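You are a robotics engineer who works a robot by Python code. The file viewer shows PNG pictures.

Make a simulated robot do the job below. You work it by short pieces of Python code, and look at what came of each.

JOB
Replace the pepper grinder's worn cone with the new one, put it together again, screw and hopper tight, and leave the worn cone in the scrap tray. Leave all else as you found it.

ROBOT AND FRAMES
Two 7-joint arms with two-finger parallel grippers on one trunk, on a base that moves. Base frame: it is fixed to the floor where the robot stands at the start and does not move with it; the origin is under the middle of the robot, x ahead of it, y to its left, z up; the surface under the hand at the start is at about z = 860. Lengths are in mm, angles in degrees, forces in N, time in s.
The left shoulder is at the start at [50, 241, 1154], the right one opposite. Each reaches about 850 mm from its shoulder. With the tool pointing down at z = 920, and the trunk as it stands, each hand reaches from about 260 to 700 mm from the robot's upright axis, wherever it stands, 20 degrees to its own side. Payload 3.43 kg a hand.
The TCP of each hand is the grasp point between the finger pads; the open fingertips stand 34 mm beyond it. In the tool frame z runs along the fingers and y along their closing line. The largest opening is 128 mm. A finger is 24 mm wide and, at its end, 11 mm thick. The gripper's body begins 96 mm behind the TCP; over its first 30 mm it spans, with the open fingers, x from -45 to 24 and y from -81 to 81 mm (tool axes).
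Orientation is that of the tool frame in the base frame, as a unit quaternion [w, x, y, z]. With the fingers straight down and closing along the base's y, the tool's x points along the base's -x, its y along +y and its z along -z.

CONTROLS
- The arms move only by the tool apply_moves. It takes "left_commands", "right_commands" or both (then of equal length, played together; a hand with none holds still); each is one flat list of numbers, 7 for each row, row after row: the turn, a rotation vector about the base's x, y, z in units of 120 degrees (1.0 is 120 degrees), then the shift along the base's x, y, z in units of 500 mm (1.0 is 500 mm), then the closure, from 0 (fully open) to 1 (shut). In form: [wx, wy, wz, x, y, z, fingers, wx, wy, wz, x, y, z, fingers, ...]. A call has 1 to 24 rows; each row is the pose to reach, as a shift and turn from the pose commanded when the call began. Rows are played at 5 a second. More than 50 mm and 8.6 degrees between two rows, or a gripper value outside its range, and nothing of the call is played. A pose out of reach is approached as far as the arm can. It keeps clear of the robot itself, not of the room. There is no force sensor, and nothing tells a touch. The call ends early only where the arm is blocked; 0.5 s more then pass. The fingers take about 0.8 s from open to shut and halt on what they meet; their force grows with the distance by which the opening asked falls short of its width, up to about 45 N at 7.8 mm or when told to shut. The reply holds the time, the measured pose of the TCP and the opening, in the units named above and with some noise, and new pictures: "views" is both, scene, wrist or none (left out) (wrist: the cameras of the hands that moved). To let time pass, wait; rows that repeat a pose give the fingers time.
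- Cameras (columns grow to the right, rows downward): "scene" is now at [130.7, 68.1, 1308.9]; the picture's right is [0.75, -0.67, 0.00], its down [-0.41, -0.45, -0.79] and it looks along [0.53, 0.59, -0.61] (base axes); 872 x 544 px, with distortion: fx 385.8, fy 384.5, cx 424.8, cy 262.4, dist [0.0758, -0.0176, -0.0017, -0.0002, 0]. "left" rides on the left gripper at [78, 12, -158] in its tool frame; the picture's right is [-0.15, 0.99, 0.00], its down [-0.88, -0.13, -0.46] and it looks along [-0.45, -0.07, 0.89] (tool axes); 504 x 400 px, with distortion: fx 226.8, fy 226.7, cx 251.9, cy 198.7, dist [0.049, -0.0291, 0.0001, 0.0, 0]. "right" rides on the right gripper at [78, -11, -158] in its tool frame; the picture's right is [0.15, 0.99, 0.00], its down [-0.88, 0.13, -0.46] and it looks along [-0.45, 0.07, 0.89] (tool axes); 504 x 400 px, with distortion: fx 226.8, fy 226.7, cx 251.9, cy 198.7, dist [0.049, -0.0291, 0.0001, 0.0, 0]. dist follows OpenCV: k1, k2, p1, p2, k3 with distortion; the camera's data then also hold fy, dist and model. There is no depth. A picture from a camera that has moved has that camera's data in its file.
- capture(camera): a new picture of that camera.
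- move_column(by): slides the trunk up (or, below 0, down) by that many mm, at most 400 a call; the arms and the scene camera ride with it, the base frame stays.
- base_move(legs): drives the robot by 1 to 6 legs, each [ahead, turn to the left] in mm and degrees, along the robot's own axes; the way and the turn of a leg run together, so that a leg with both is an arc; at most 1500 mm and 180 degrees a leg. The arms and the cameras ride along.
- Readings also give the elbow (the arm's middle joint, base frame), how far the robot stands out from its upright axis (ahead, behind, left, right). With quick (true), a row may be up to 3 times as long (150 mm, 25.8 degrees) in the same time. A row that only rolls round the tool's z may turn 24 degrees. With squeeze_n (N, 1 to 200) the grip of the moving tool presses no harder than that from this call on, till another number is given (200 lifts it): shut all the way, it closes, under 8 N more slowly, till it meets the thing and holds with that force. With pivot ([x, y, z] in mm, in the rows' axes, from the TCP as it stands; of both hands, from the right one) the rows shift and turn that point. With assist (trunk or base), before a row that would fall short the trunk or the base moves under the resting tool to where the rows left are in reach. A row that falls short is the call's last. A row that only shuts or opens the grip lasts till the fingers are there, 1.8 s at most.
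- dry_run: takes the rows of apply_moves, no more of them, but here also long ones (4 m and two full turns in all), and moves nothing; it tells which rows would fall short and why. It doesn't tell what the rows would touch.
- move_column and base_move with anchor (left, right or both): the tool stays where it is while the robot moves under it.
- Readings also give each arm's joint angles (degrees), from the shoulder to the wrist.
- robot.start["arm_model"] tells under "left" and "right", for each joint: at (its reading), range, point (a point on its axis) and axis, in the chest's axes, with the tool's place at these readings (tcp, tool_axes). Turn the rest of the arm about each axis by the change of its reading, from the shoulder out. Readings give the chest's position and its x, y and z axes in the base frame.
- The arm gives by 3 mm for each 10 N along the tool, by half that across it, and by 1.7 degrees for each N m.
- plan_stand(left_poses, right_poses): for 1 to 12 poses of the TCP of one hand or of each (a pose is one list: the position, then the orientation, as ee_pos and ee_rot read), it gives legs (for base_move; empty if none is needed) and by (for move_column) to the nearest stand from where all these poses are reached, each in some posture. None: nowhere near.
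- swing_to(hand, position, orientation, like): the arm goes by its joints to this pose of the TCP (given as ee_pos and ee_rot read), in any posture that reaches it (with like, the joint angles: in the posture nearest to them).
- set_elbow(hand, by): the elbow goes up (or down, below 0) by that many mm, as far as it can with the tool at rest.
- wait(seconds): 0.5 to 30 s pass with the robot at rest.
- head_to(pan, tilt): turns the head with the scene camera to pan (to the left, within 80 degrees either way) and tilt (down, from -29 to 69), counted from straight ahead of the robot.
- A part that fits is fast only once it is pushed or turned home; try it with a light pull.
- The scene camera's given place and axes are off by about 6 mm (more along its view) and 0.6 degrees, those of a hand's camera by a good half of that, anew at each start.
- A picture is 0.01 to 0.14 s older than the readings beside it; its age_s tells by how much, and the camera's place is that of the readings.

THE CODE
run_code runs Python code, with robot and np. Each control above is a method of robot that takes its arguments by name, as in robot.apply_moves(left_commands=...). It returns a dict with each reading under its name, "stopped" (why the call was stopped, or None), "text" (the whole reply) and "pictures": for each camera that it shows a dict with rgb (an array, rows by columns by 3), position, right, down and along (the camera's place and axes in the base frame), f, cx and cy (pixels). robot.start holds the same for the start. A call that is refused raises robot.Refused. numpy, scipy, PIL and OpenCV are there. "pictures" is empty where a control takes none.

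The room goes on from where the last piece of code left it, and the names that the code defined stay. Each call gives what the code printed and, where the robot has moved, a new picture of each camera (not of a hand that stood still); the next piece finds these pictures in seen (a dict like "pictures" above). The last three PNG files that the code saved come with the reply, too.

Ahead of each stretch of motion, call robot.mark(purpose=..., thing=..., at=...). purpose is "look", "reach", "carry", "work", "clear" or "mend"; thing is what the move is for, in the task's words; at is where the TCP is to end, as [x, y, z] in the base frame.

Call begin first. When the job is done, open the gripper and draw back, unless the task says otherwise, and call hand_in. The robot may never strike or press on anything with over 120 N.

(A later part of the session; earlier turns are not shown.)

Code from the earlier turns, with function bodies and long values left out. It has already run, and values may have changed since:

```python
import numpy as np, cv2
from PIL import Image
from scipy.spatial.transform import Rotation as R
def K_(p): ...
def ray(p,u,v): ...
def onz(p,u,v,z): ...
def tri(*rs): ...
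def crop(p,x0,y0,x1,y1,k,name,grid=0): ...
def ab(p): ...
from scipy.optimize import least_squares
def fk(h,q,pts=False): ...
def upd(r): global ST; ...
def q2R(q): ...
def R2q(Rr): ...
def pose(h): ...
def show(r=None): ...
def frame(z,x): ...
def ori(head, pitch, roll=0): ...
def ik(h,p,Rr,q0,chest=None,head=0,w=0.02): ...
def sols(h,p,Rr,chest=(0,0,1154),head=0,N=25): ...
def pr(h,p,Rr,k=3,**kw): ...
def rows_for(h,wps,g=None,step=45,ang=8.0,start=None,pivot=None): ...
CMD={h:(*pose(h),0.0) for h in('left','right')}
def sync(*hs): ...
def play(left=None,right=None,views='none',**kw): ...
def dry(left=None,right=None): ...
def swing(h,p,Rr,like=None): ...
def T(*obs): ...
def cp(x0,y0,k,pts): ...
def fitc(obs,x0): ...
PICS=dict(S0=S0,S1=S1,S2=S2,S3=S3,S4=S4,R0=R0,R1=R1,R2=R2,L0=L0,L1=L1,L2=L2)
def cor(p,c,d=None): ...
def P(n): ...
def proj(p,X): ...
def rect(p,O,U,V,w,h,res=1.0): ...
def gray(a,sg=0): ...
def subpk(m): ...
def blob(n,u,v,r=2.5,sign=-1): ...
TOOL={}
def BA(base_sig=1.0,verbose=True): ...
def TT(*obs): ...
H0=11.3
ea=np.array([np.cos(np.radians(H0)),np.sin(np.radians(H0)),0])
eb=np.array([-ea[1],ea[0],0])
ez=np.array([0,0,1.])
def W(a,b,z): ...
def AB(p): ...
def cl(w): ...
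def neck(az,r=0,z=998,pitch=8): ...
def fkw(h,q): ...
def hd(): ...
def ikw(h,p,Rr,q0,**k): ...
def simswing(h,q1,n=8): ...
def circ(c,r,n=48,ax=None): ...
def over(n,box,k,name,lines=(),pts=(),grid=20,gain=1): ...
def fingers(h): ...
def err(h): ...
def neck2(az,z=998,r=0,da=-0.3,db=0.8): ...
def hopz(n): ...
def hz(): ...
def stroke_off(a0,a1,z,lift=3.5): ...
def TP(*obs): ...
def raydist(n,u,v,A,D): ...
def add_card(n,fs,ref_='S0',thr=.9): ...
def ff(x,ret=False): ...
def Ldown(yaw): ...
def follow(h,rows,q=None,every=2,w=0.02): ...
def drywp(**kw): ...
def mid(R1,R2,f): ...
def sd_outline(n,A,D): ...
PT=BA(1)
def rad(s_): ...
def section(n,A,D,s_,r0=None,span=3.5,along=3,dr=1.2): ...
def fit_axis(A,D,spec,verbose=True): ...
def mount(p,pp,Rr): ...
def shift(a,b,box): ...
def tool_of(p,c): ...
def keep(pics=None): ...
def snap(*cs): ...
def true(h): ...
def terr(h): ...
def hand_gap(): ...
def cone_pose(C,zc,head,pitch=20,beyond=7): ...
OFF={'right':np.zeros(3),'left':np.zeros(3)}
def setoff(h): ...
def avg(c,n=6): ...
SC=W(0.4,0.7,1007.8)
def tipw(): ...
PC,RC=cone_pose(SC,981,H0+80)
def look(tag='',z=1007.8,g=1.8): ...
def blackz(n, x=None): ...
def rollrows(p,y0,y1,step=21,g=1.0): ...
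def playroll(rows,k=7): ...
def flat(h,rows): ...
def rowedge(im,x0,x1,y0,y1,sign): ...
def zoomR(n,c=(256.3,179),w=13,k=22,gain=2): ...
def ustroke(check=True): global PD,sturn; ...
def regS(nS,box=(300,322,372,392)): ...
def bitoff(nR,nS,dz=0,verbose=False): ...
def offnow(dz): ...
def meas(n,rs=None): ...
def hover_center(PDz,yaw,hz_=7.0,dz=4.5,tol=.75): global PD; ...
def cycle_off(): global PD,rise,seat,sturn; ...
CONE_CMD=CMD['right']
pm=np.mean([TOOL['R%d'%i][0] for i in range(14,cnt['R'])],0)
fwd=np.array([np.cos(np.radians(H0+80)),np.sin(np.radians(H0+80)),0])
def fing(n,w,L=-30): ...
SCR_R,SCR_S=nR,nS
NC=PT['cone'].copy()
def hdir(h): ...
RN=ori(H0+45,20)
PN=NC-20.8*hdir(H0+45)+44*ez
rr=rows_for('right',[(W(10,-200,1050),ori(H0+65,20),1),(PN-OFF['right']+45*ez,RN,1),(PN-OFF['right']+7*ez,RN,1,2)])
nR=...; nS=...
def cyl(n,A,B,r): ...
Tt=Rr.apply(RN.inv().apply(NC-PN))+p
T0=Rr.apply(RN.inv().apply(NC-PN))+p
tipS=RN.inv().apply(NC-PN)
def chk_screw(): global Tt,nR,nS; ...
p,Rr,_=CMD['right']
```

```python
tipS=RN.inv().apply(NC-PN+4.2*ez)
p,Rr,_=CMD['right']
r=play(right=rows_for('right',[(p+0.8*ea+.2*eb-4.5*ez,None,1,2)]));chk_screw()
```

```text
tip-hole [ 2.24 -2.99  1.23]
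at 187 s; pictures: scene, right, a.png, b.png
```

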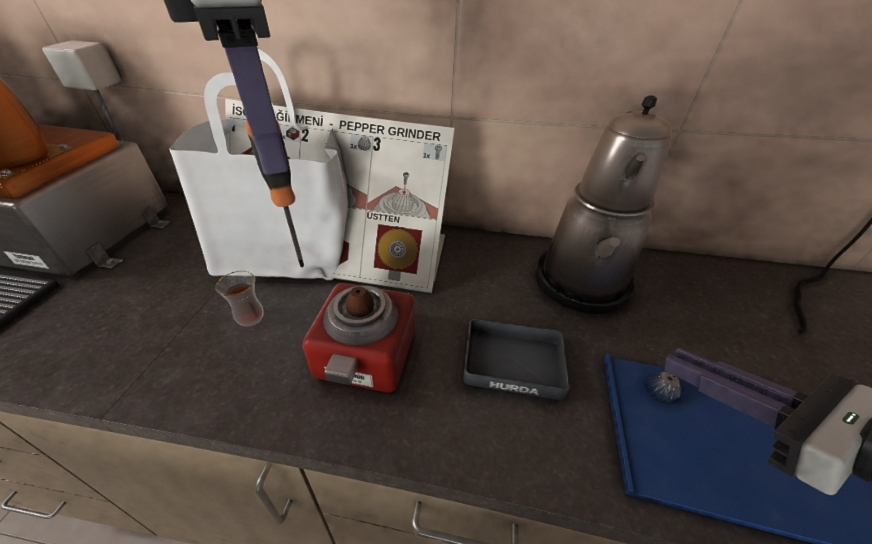

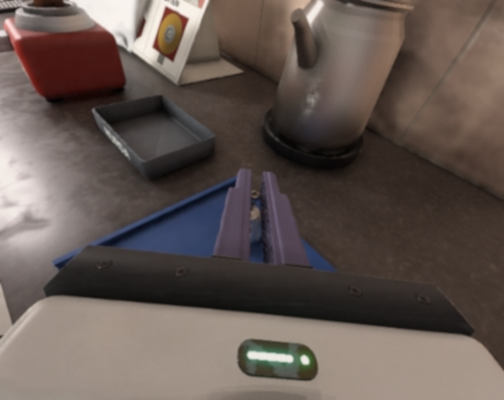

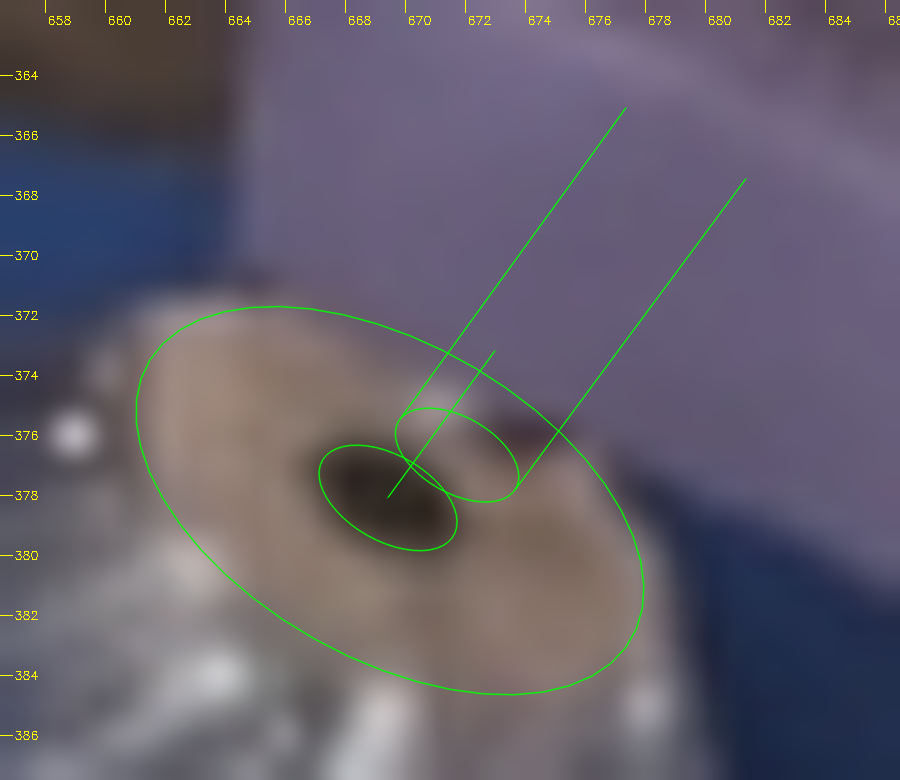

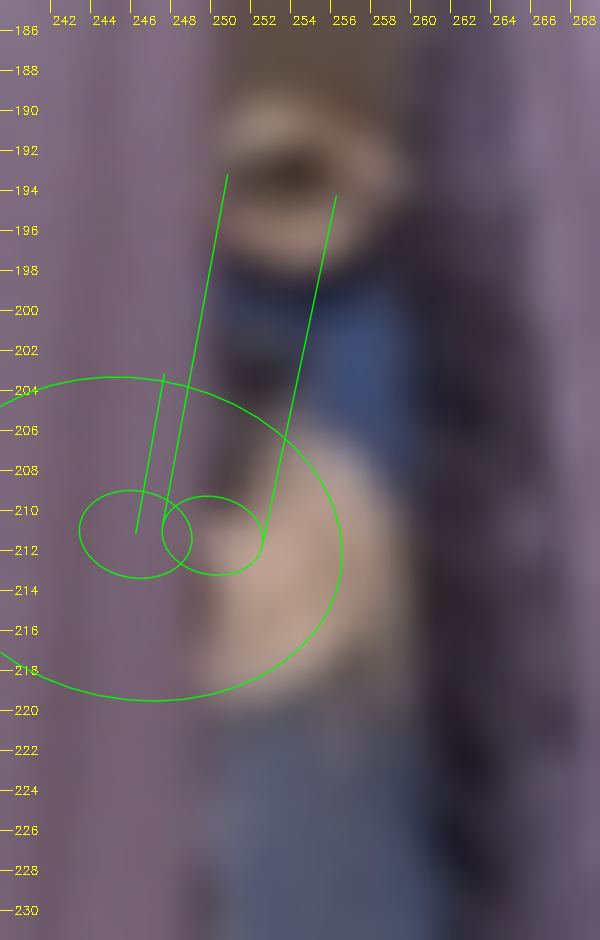

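```python
def depthmap_pts(p,uv):
    out=[]
    for u,v in uv:
        o,d=ray(p,u,v);t=(870-o[2])/d[2] if d[2]<-.05 else 1e4
        tw=((470-AB(o)[0])/(d@ea)) if d@ea>.05 else 1e4     # back wall
        out.append(o+d*min(t,tw,3000))
    return np.array(out)
def vo(ref,new,mask=None,plot=False,boxes=None):
    p0=P(ref) if isinstance(ref,str) else ref;p1=P(new)
    f=lambda im:np.clip((lambda g:(g-cv2.GaussianBlur(g,(0,0),6))/(cv2.GaussianBlur(g,(0,0),12)+15)*300+128)(gray(im,.8)),0,255).astype(np.uint8)
    g0,g1=f(p0['rgb']),f(p1['rgb'])
    m=np.zeros(g0.shape,np.uint8)
    for x0,y0,x1,y1 in boxes: m[y0:y1,x0:x1]=255
    c=cv2.goodFeaturesToTrack(g0,150,.03,7,mask=m,blockSize=7).reshape(-1,2)
    X=depthmap_pts(p0,c);g=(proj(p1,X)).astype(np.float32)
    n,st,e=cv2.calcOpticalFlowPyrLK(g0,g1,c,g.copy(),winSize=(17,17),maxLevel=1,flags=cv2.OPTFLOW_USE_INITIAL_FLOW,criteria=(3,50,.001))
    ok=st.ravel()==1;X=X[ok];n=n[ok]
    def mk(x):
        q=dict(p1);Rr=R.from_rotvec(np.radians(x[3:]));q['position']=p1['position']+x[:3]
        for k in('right','down','along'):q[k]=Rr.apply(p1[k])
        return q
    o=least_squares(lambda x:np.r_[((proj(mk(x),X)-n)/.15).ravel(),x[:3]/1.2,x[3:]/.05],np.zeros(6),loss='cauchy')
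    if plot:
        im=p0['rgb'].copy()
        for q,e in zip(c[ok],np.hypot(*(proj(mk(o.x),X)-n).T)):cv2.circle(im,(int(q[0]),int(q[1])),2,(0,255,0) if e<.3 else(255,0,0),-1)
        Image.fromarray(im).resize((1008,800)).save('c.png')
    return o.x,np.median(np.abs(o.fun[:-6]))*.15
BX=[(20,60,135,110),(90,95,222,190),(60,185,205,240),(185,55,250,100),(265,130,365,165)]
def vo_tip(n,ref='R57',plot=False):
    x,e=vo(ref,n,boxes=BX,plot=plot);p,Rr=TOOL[n];cam=P(n)['position'];T_=p+Rr.apply(tipS)
    T_=cam+x[:3]+R.from_rotvec(np.radians(x[3:])).apply(T_-cam);print(n,'corr',x,'res',round(e,2),'tip-hole',AB(T_)-AB(NC));return AB(T_)-AB(NC)
vo_tip('R58');vo_tip('R59',plot=True)
```

```text
R58 corr [ 1.01  0.58 -0.12 -0.   -0.02  0.06] res 0.19 tip-hole [0.28 0.27 5.86]
R59 corr [-1.27  0.78  0.21  0.05 -0.07  0.16] res 0.24 tip-hole [ 1.13 -1.56  1.65]
at 187 s; pictures: c.png
```

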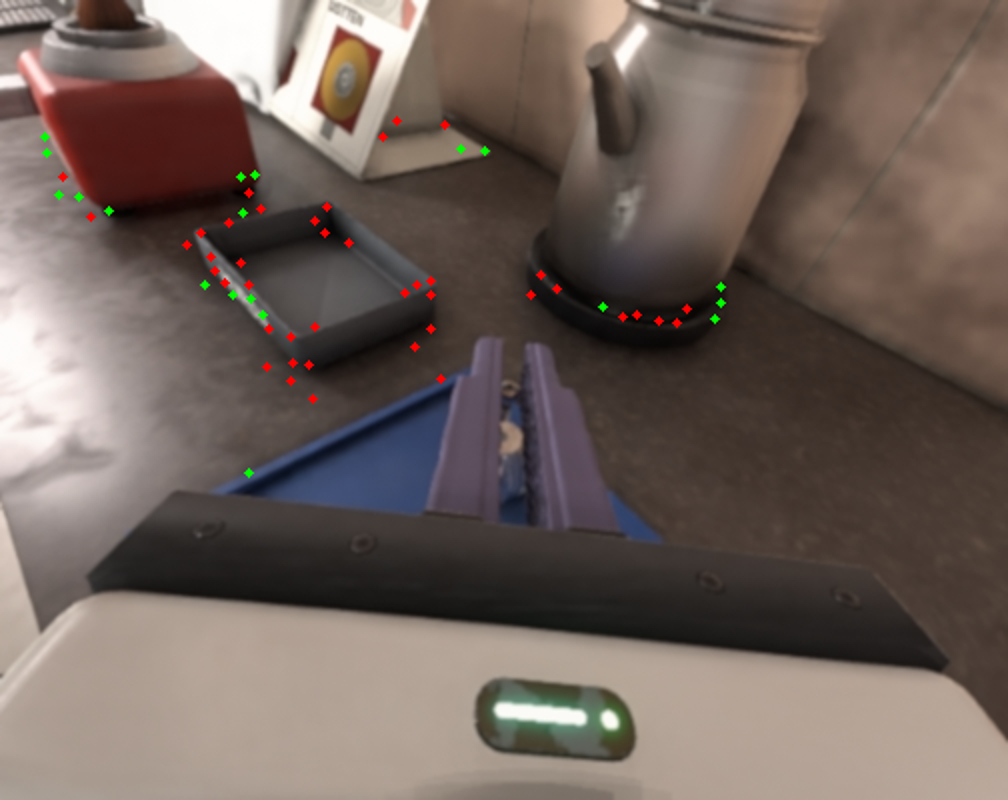

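```python
def chk_screw():
    global nR,nS,Tt
    nR=avg('right',4);nS=avg('scene',4);d=vo_tip(nR);Tt=NC+d[0]*ea+d[1]*eb+d[2]*ez
    over(nS,(657,362,687,388),30,'a.png',cyl(nS,Tt,Tt+20*ez,2.5)+[circ(NC,10.3),np.array([NC,NC+12*ez])],grid=2,gain=1.7)
    p=P(nR);Tg=TOOL[nR][0]+TOOL[nR][1].apply(tipS);Ng=Tg-(Tt-NC)
    over(nR,(240,185,270,232),20,'b.png',cyl(nR,Tg,Tg+20*ez,2.5)+[circ(Ng,2.8),circ(Ng,10.3)],grid=2,gain=1.5)
p,Rr,_=CMD['right']
r=play(right=rows_for('right',[(p-0.7*ea+1.8*eb-.4*ez,None,1,1)]));chk_screw()
```

```text
R60 corr [ 0.74 -0.88  0.03 -0.   -0.09 -0.09] res 0.23 tip-hole [-0.18 -0.3   2.44]
at 187 s; pictures: scene, a.png, b.png
```

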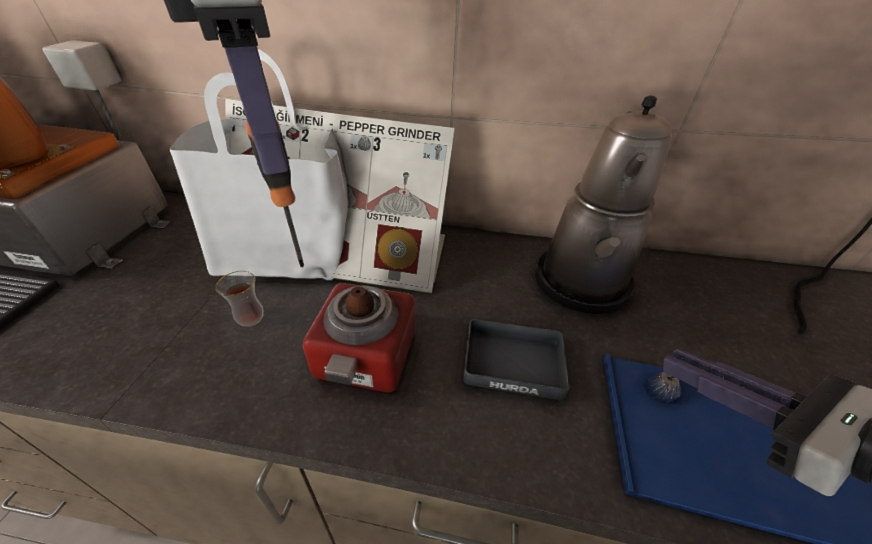

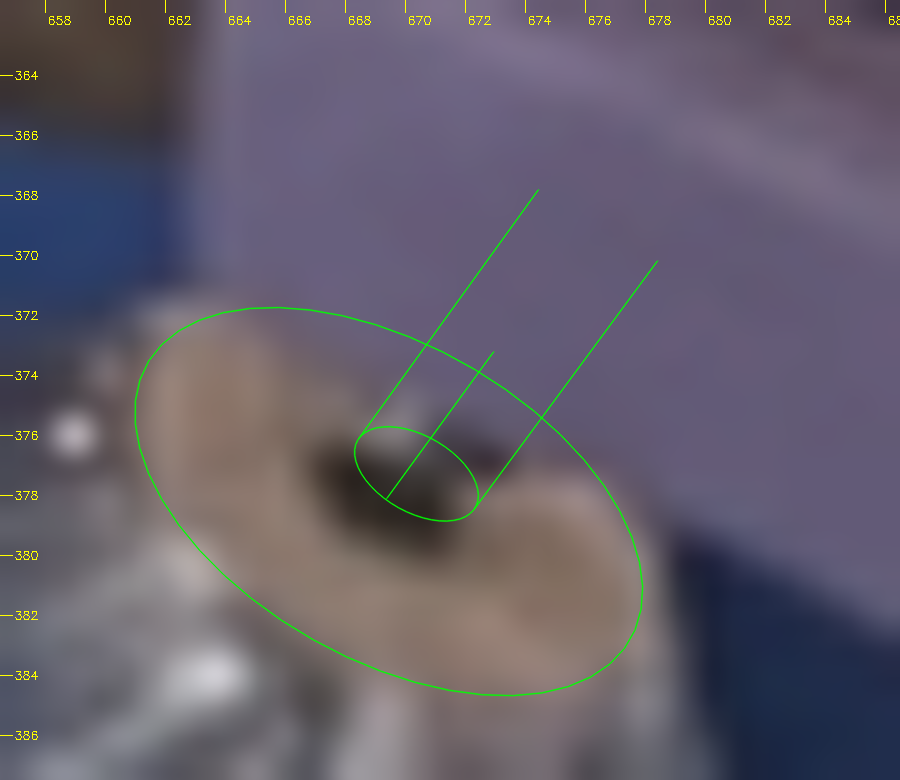

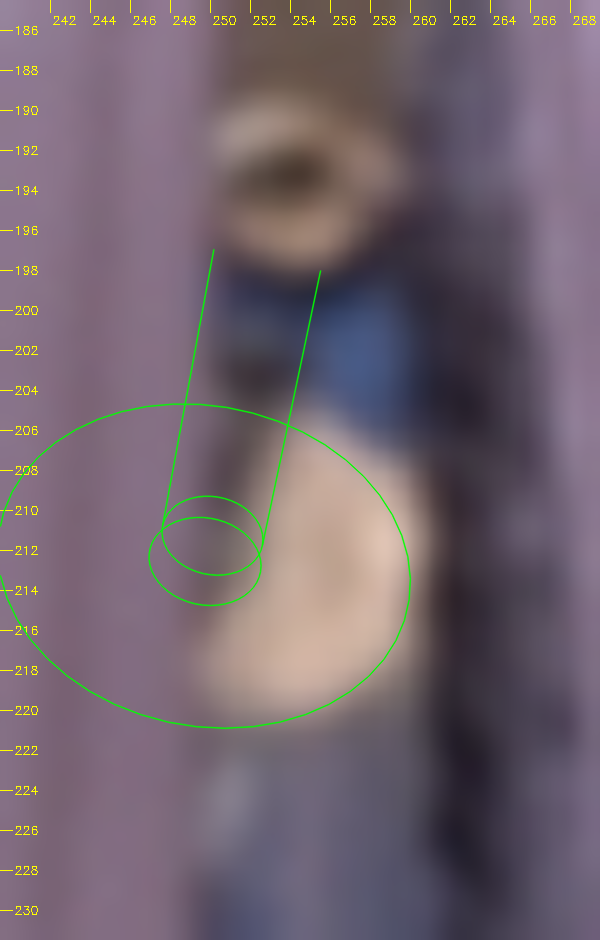

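```python
p,Rr,_=CMD['right']
r=play(right=rows_for('right',[(p-5*ez,None,1,4)]));chk_screw();print(terr('right'))
```

```text
R61 corr [ 0.07 -0.48 -0.61  0.14 -0.07  0.1 ] res 0.33 tip-hole [-0.01 -0.4  -4.13]
(array([-0.9,  0.8, -0.3]), array([ 0.14, -0.19, -0.22]), 9.7)
at 188 s; pictures: scene, right, a.png, b.png
```

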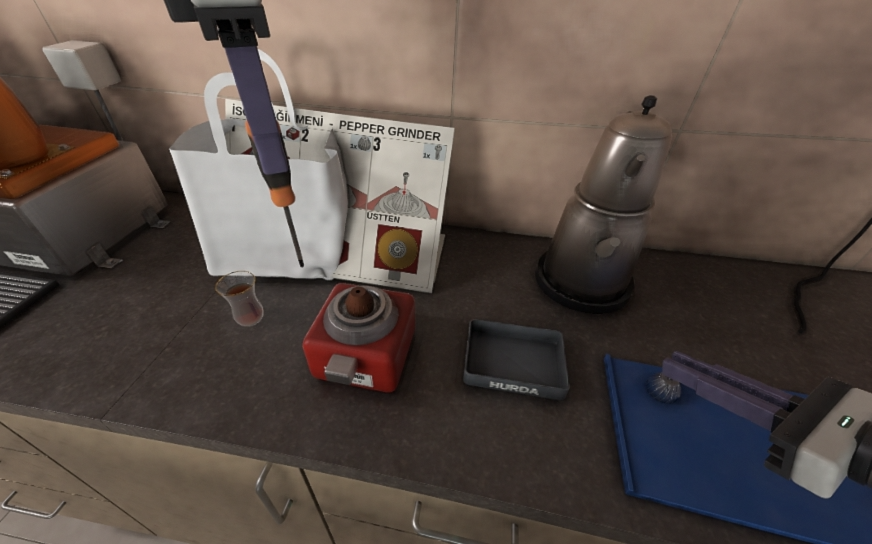

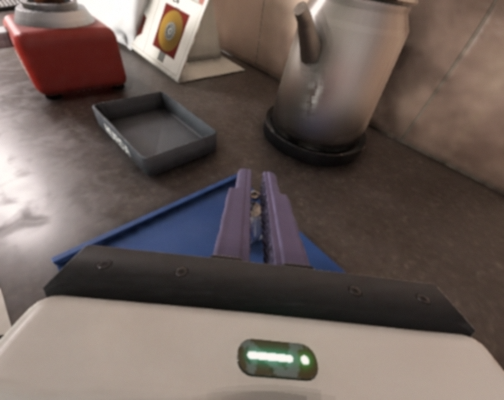

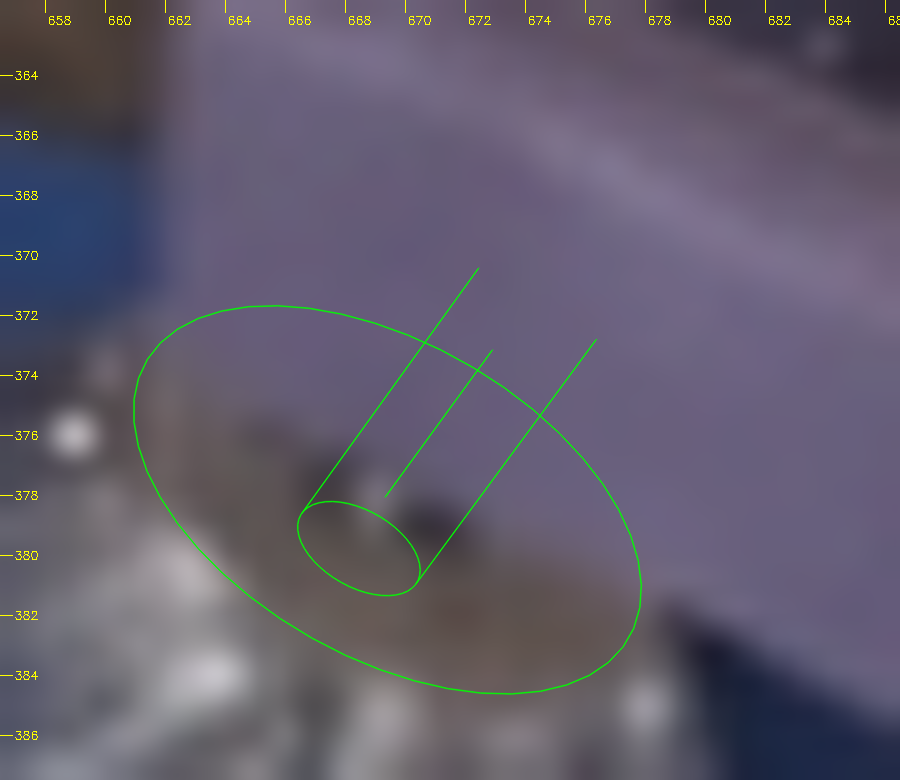

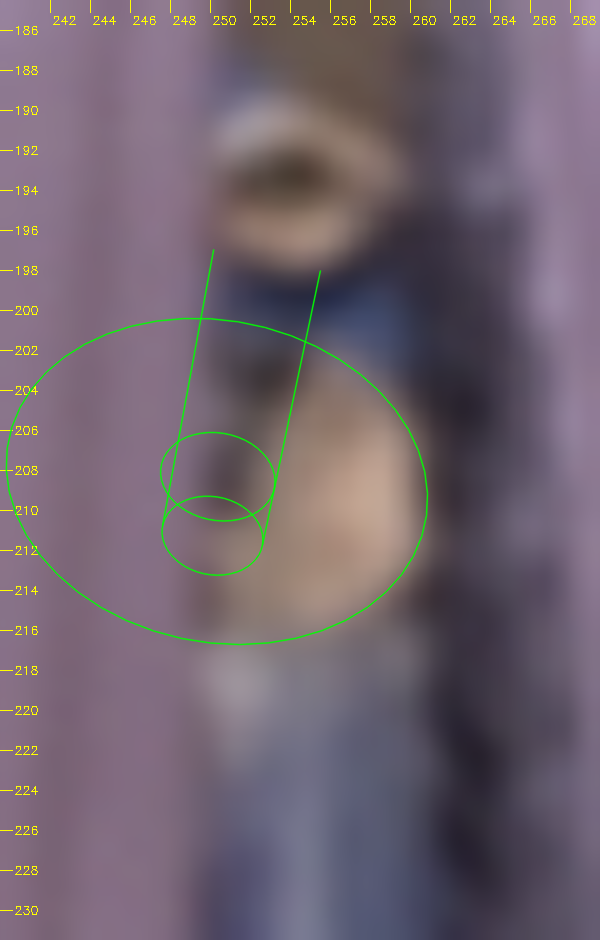

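```python
p,Rr,_=CMD['right'];NC_CMD=p.copy()
r=play(right=rows_for('right',[(p-10*ez,None,1,3),(None,None,cl(26),1)]),squeeze_n=15)
k=snap('right');Image.fromarray(zoomR(k['R'],(254,200),w=24,k=14,gain=1.8)).save('b.png')
robot.mark(purpose="reach",thing="worn cone",at=CONE_CMD[0].tolist())
PCc=CONE_CMD[0]
rr=rows_for('right',[(p+25*ez,None,cl(40),2),(W(8,-260,1030),ori(H0+62,20),cl(54)),(PCc+45*ez-25*fwd,RC,cl(54)),(PCc+14*ez,RC,cl(54),2),(PCc,RC,cl(50),2)])
if 'every' in dry(right=rr):
    r=play(right=rr,squeeze_n=200);show();k_=snap();p,Rr=TOOL[k_['R']];print(AB(p)-AB(pm))
    crop(PICS[k_['S']],640,355,700,410,10,'a.png')
    Image.fromarray(np.hstack([zoomR(n,(254,200),w=40,k=8,gain=1.8) for n in('R13',k_['R'])])).save('c.png')
```

```text
every row is in reach
t 193.1 stopped None
left [459.1, 673.4, 1220.8] z [-0. -0. -1.] x [ 0.72 -0.69  0.  ] w 28.6 q [137.0, 30.7, -127.6, 70.3, 129.5, -95.5, 153.2] elb [169.5, 743.7, 1417.2]
right [474.4, 581.9, 1004.1] z [-0.02  0.94 -0.34] x [-0.01  0.34  0.94] w 50.0 q [93.3, 12.1, -120.8, 82.7, -135.7, -14.6, 48.3] elb [411.2, 107.4, 1228.1]
base [2.9, 318.0, 11.3] out [583.0, 280.0, 460.0, 359.0] chest [2.9, 319.8, 1221.7] [-396.0, 5.0]
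[1.11 1.01 0.25]
at 193 s; pictures: scene, right, b.png, a.png, c.png
```

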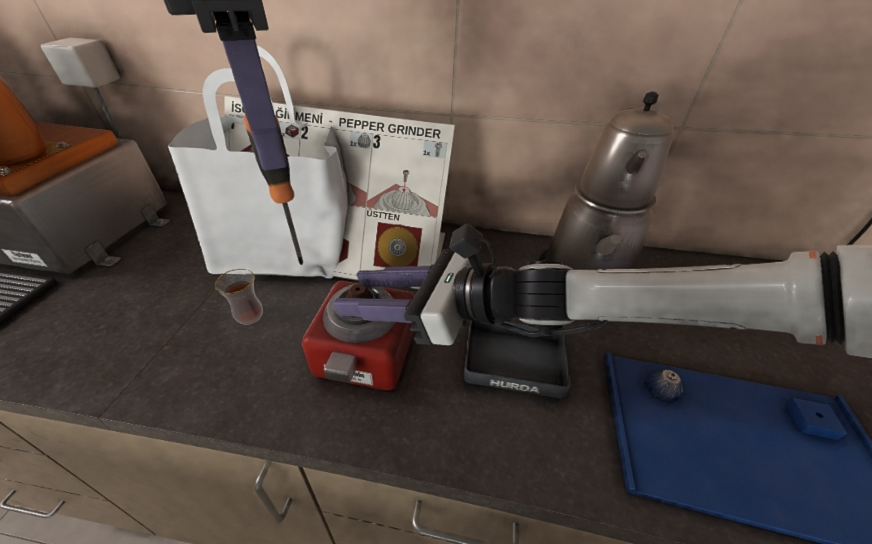

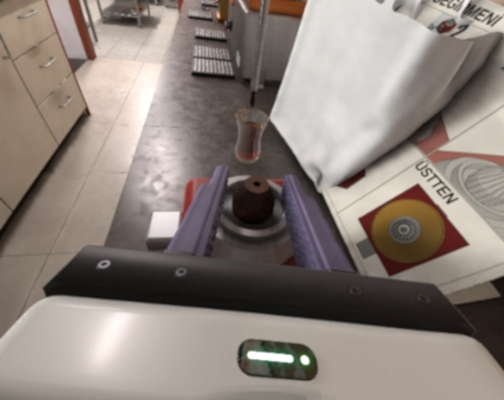

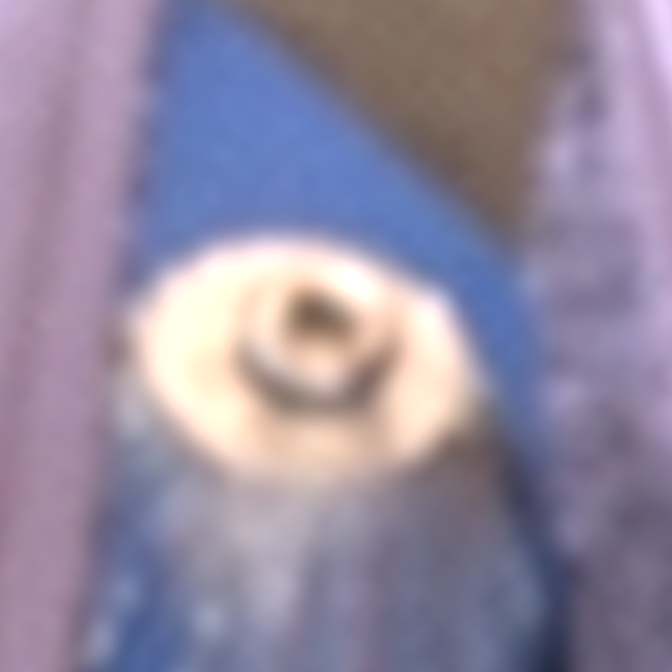

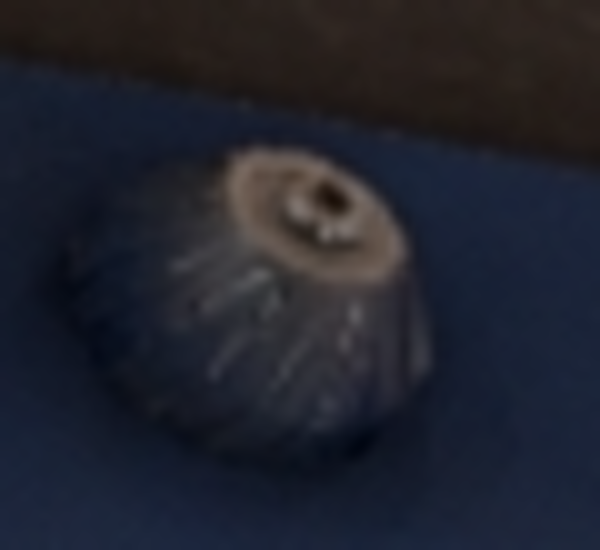

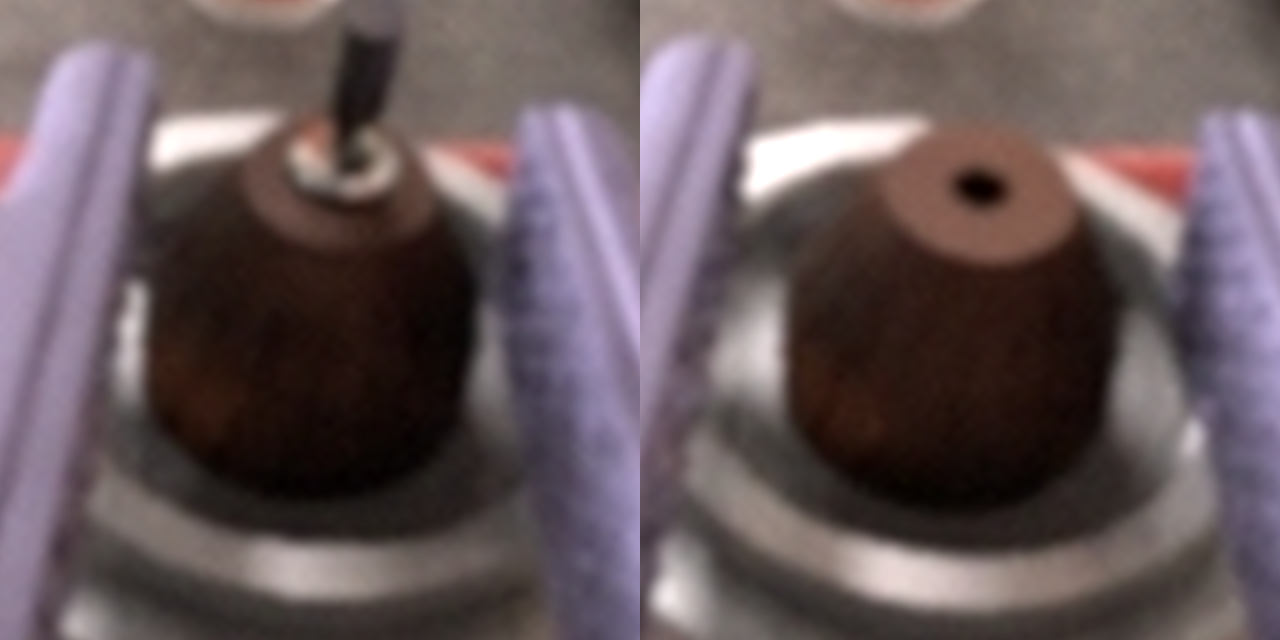

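```python
PCc=CONE_CMD[0]-1.0*ez-.5*fwd
r=play(right=rows_for('right',[(PCc,RC,cl(45),1),(None,None,1.0,1)]),squeeze_n=200);k0=snap();WORN_IN=k0;print(terr('right'))
robot.mark(purpose="carry",thing="worn cone (to the scrap tray)",at=W(45,-250,897).tolist())
r=play(right=rows_for('right',[(PCc+7*ez,RC,1.0,3)]));k_=snap();print(terr('right'))
Image.fromarray(np.hstack([zoomR(n,(254,205),w=40,k=8,gain=1.8) for n in(k0['R'],k_['R'])])).save('c.png')
```

```text
(array([ 0.1,  1.5, -0.6]), array([-0.05, -0.01,  0.03]), 40.6)
(array([-0.4,  1.2, -1.4]), array([-0.21,  0.19,  0.11]), 40.6)
at 195 s; pictures: scene, right, c.png
```

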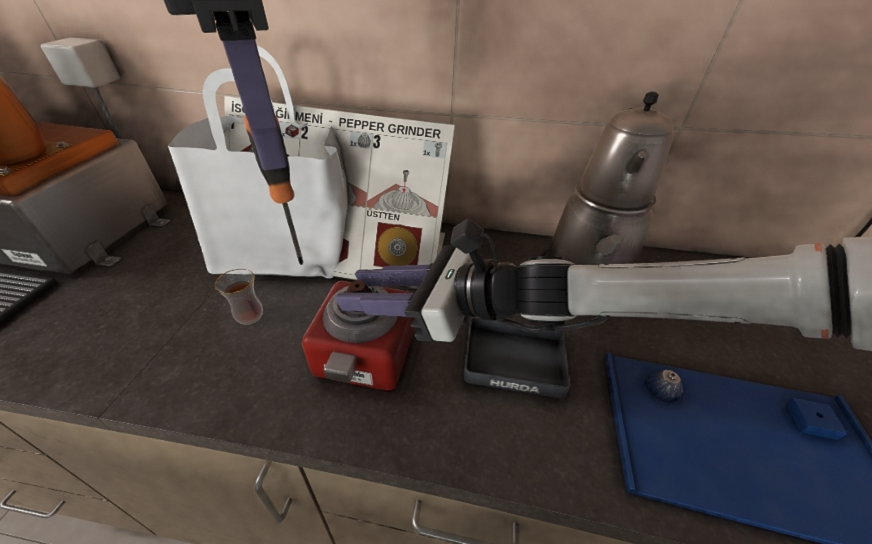

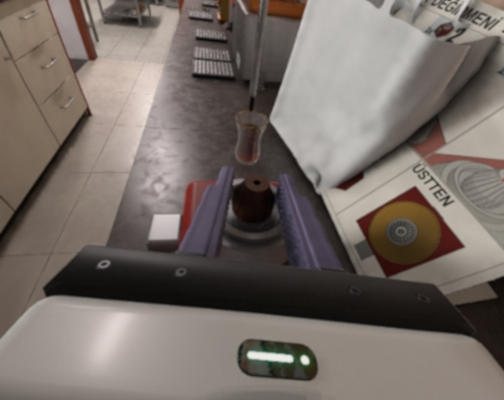

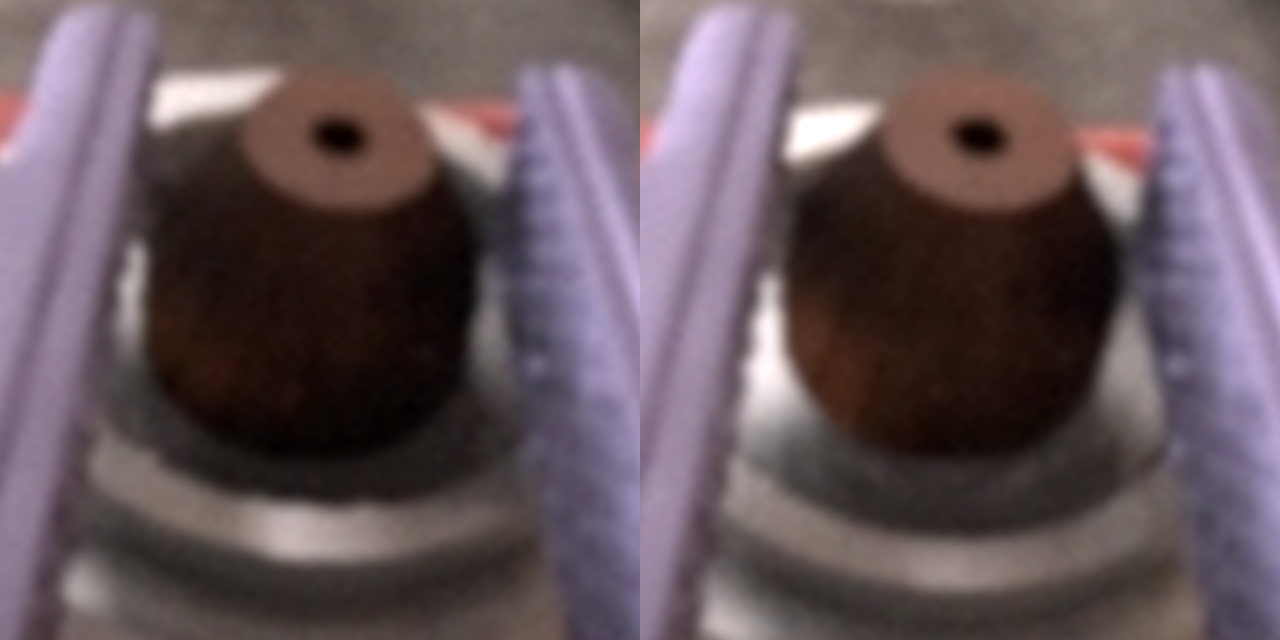

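```python
r=play(right=rows_for('right',[(PCc+25*ez,RC,1.0,2),(PCc+45*ez,RC,1.0,1)]))
for nm,s4,r57,l7 in(('far-left',(472,320.5),(164,103),(406,16)),('far-right',(564,330.5),(217,143),(410,79)),('near-right',(568,390.5),(150,170),(332,110)),('near-left',(464,373),(98,116),(318,53))):
    print(nm,TP(('S4',*s4),('R57',*r57))[:2])
k_=snap()
crop(PICS[k_['S']],320,245,400,335,10,'a.png',grid=5)
Image.fromarray(zoomR(k_['R'],(252,220),w=45,k=8,gain=1.8)).save('b.png')
```

```text
far-left (array([  82.14, -160.82,  886.56]), array([0.1, 0.1]))
far-right (array([  86.54, -307.54,  892.4 ]), array([1.4, 1.4]))
near-right (array([ -15.06, -307.9 ,  885.93]), array([1.6, 1.6]))
near-left (array([ -20.89, -160.9 ,  886.87]), array([0.9, 0.9]))
at 196 s; pictures: scene, right, a.png, b.png
```

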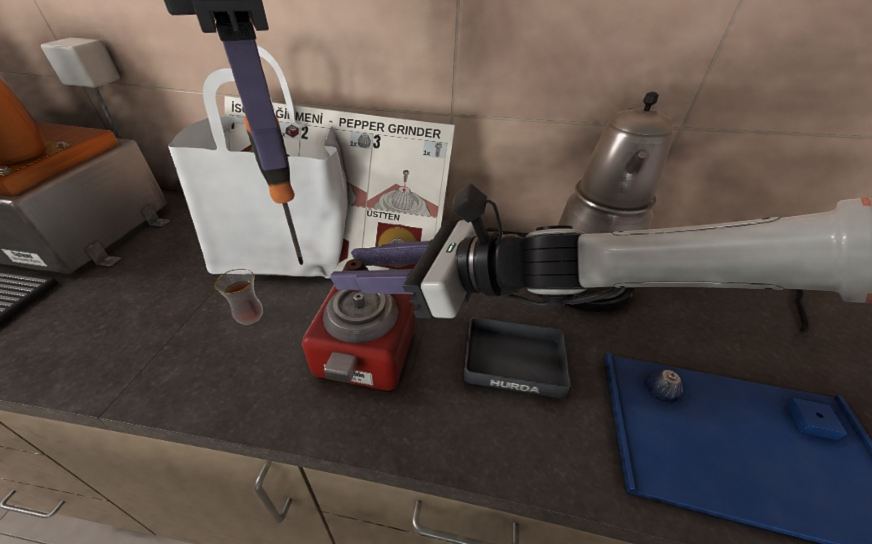

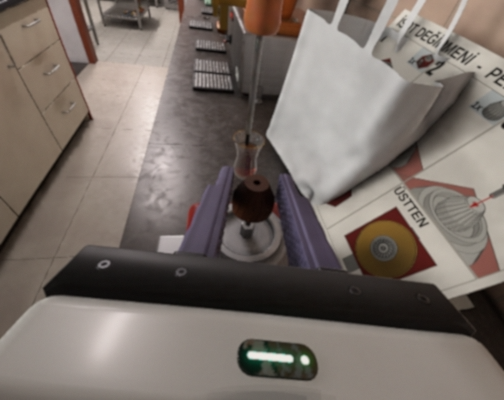

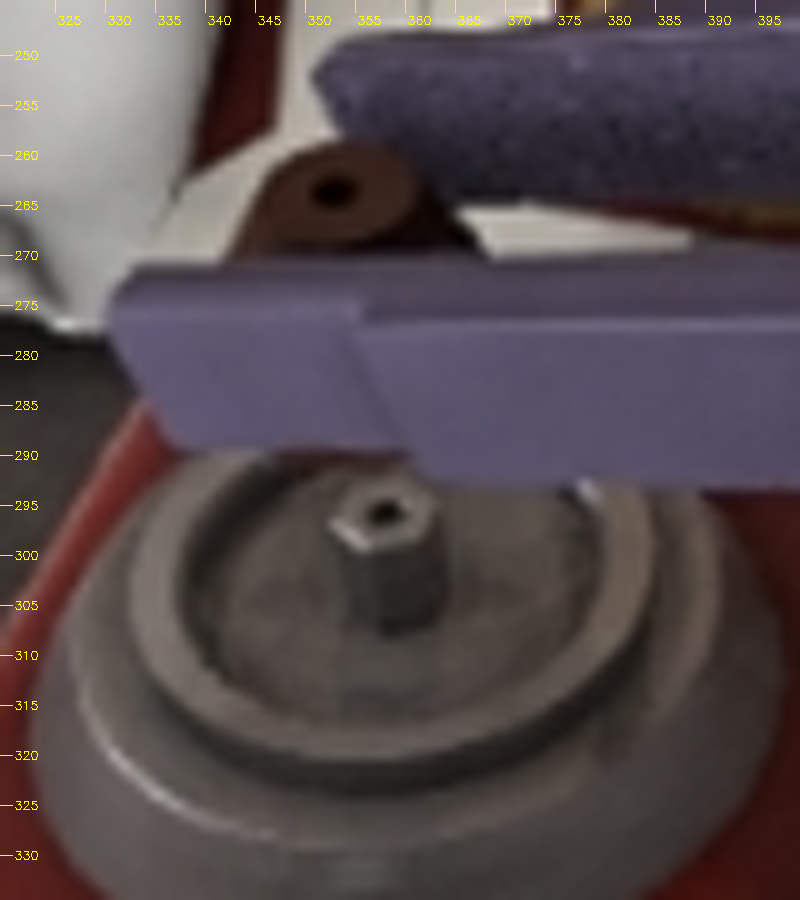

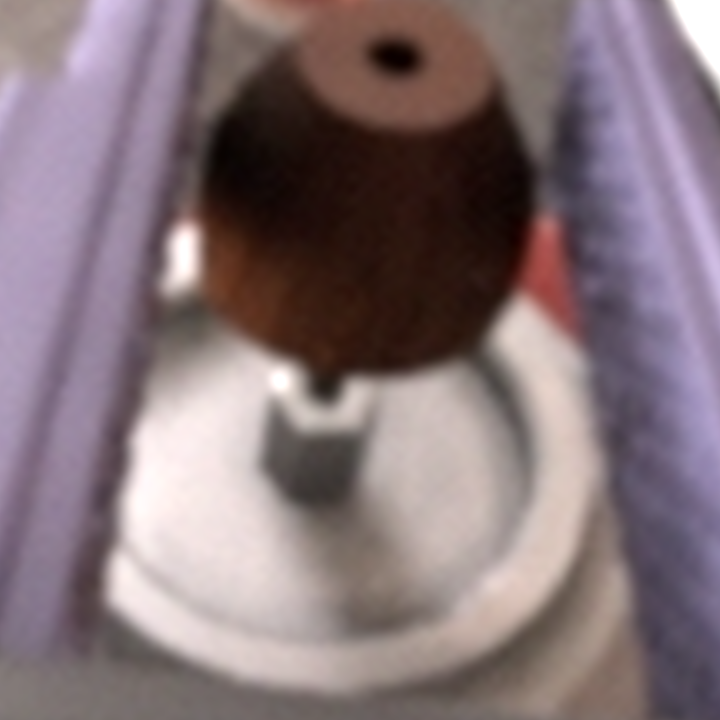

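```python
SHAFT_R=k_['R'];SHAFT_S=k_['S']
dz_grip=PCc[2]-970.0    # commanded TCP height over the cone's foot
PW=PCc+36*ea-226*eb;PW[2]=863+dz_grip
rr=rows_for('right',[(PCc+45*ez+10*ea-70*eb,RC,1.0,2),(PW+75*ez+20*eb,RC,1.0),(PW+30*ez,RC,1.0,2),(PW+6*ez,RC,1.0,2),(PW-1.5*ez,RC,1.0,2)])
if 'every' in dry(right=rr):
    r=play(right=rr);print(terr('right'),AB(true('right')[0]));k_=snap()
    Image.fromarray(zoomR(k_['R'],(252,200),w=70,k=5,gain=1.8)).save('b.png')
    nL=avg('left');nS=avg('scene')
    X=W(0,0,991);u=proj(P(nL),X)[0];v=proj(P(nS),X)[0]
    Image.fromarray(np.hstack([zoomR(nL,u,w=16,k=20,gain=2),zoomR(nS,v,w=16,k=20,gain=1.8)])).save('a.png');SHAFT_L,SHAFT_S=nL,nS;print(u,v)
```

```text
every row is in reach
(array([0.5, 1.3, 0.9]), array([-0.07,  0.08,  0.03]), 40.6) [  33.59 -245.39  897.08]
[274.97  94.19] [358.12 297.47]
at 199 s; pictures: scene, right, b.png, a.png
```

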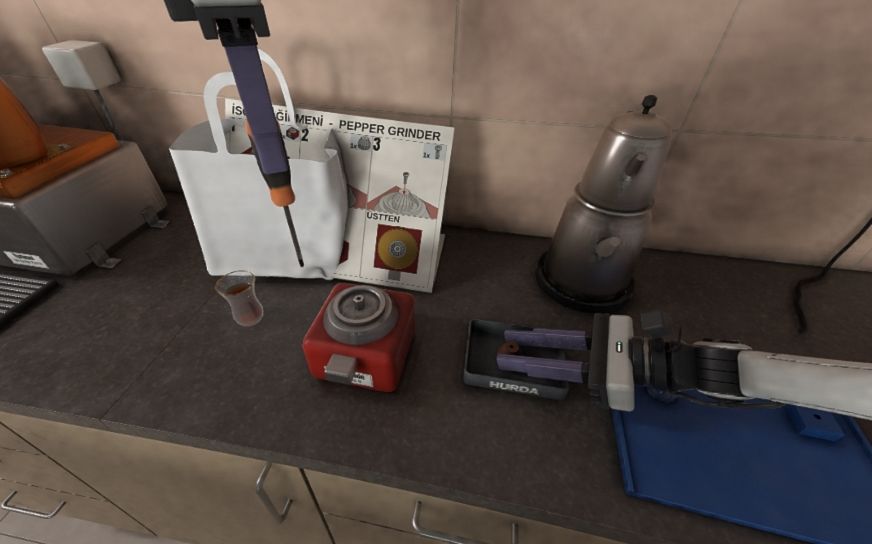

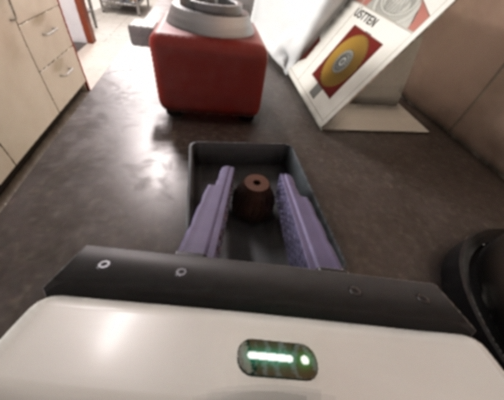

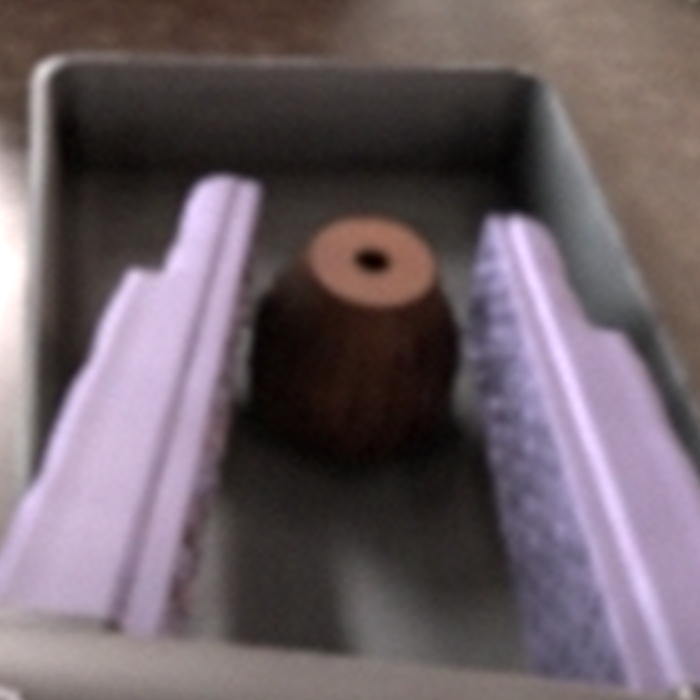

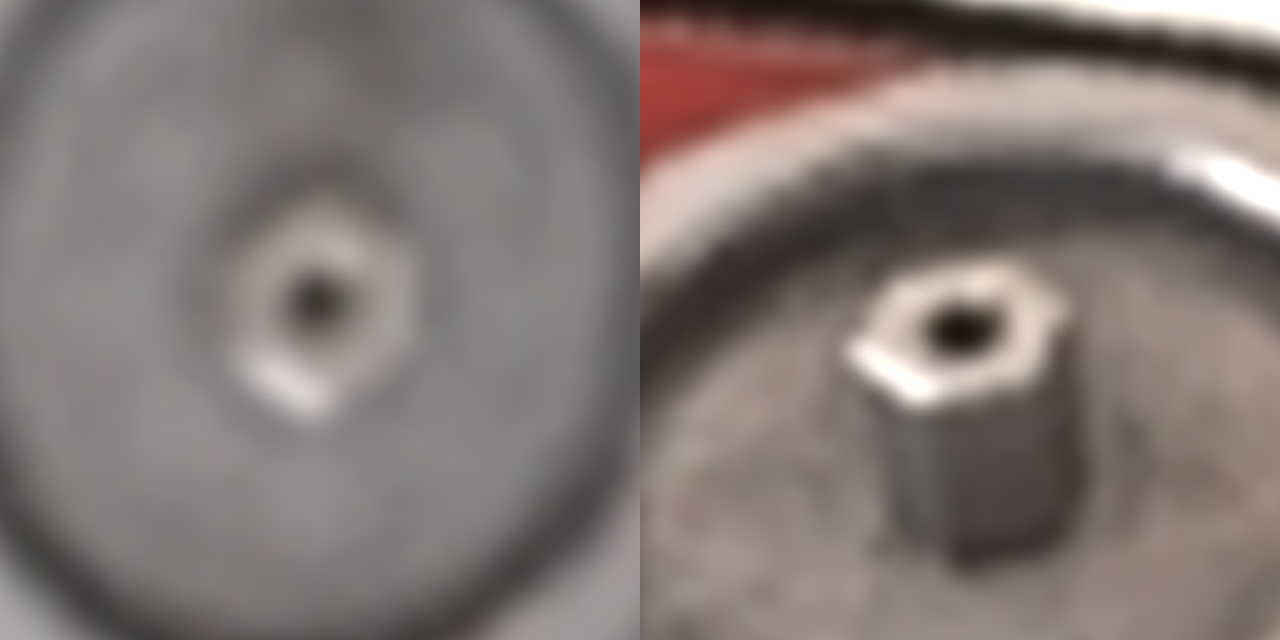

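```python
robot.mark(purpose="clear",thing="worn cone",at=(PW+60*ez).tolist())
r=play(right=rows_for('right',[(PW-.5*ez,None,cl(52),1),(PW+62*ez,None,cl(56),3)]))
sh=TP((SHAFT_L,*(u-16+np.array([318,302])/20)),(SHAFT_S,*(v-16+np.array([962-640,329])/20)));print(sh);SH=sh[2]
a=[rect(P(n),SH+12*ea+12*eb,-eb,-ea,24,24,.05) for n in(SHAFT_L,SHAFT_S,SHAFT_R)]
Image.fromarray(np.clip(np.hstack(a)*1.6,0,255).astype(np.uint8)).save('a.png')
for q in[(850,350),(918,404),(1025,378),(1064,305),(1008,262),(895,281)]:
    d=AB(onz(P(SHAFT_S),*(v-16+np.array([q[0]-640,q[1]])/20),SH[2]-.5))-AB(SH);print(np.hypot(d[0],d[1]).round(1),np.degrees(np.arctan2(d[1],d[0])).round(1))
b=[cv2.resize(rect(P(n),NC-14*ez+26*ea+26*eb,-eb,-ea,52,52,.2),None,fx=2,fy=2) for n in('R0','S2','S4')]
Image.fromarray(np.clip(np.hstack(b)*1.8,0,255).astype(np.uint8)).save('b.png')
```

```text
(array([  0.4 ,  -0.51, 989.91]), array([0.6, 0.6]), array([474.89, 599.98, 989.91]))
8.5 113.8
7.5 170.2
6.2 -123.3
6.8 -53.8
7.3 -1.5
8.0 61.8
at 200 s; pictures: scene, right, a.png, b.png
```

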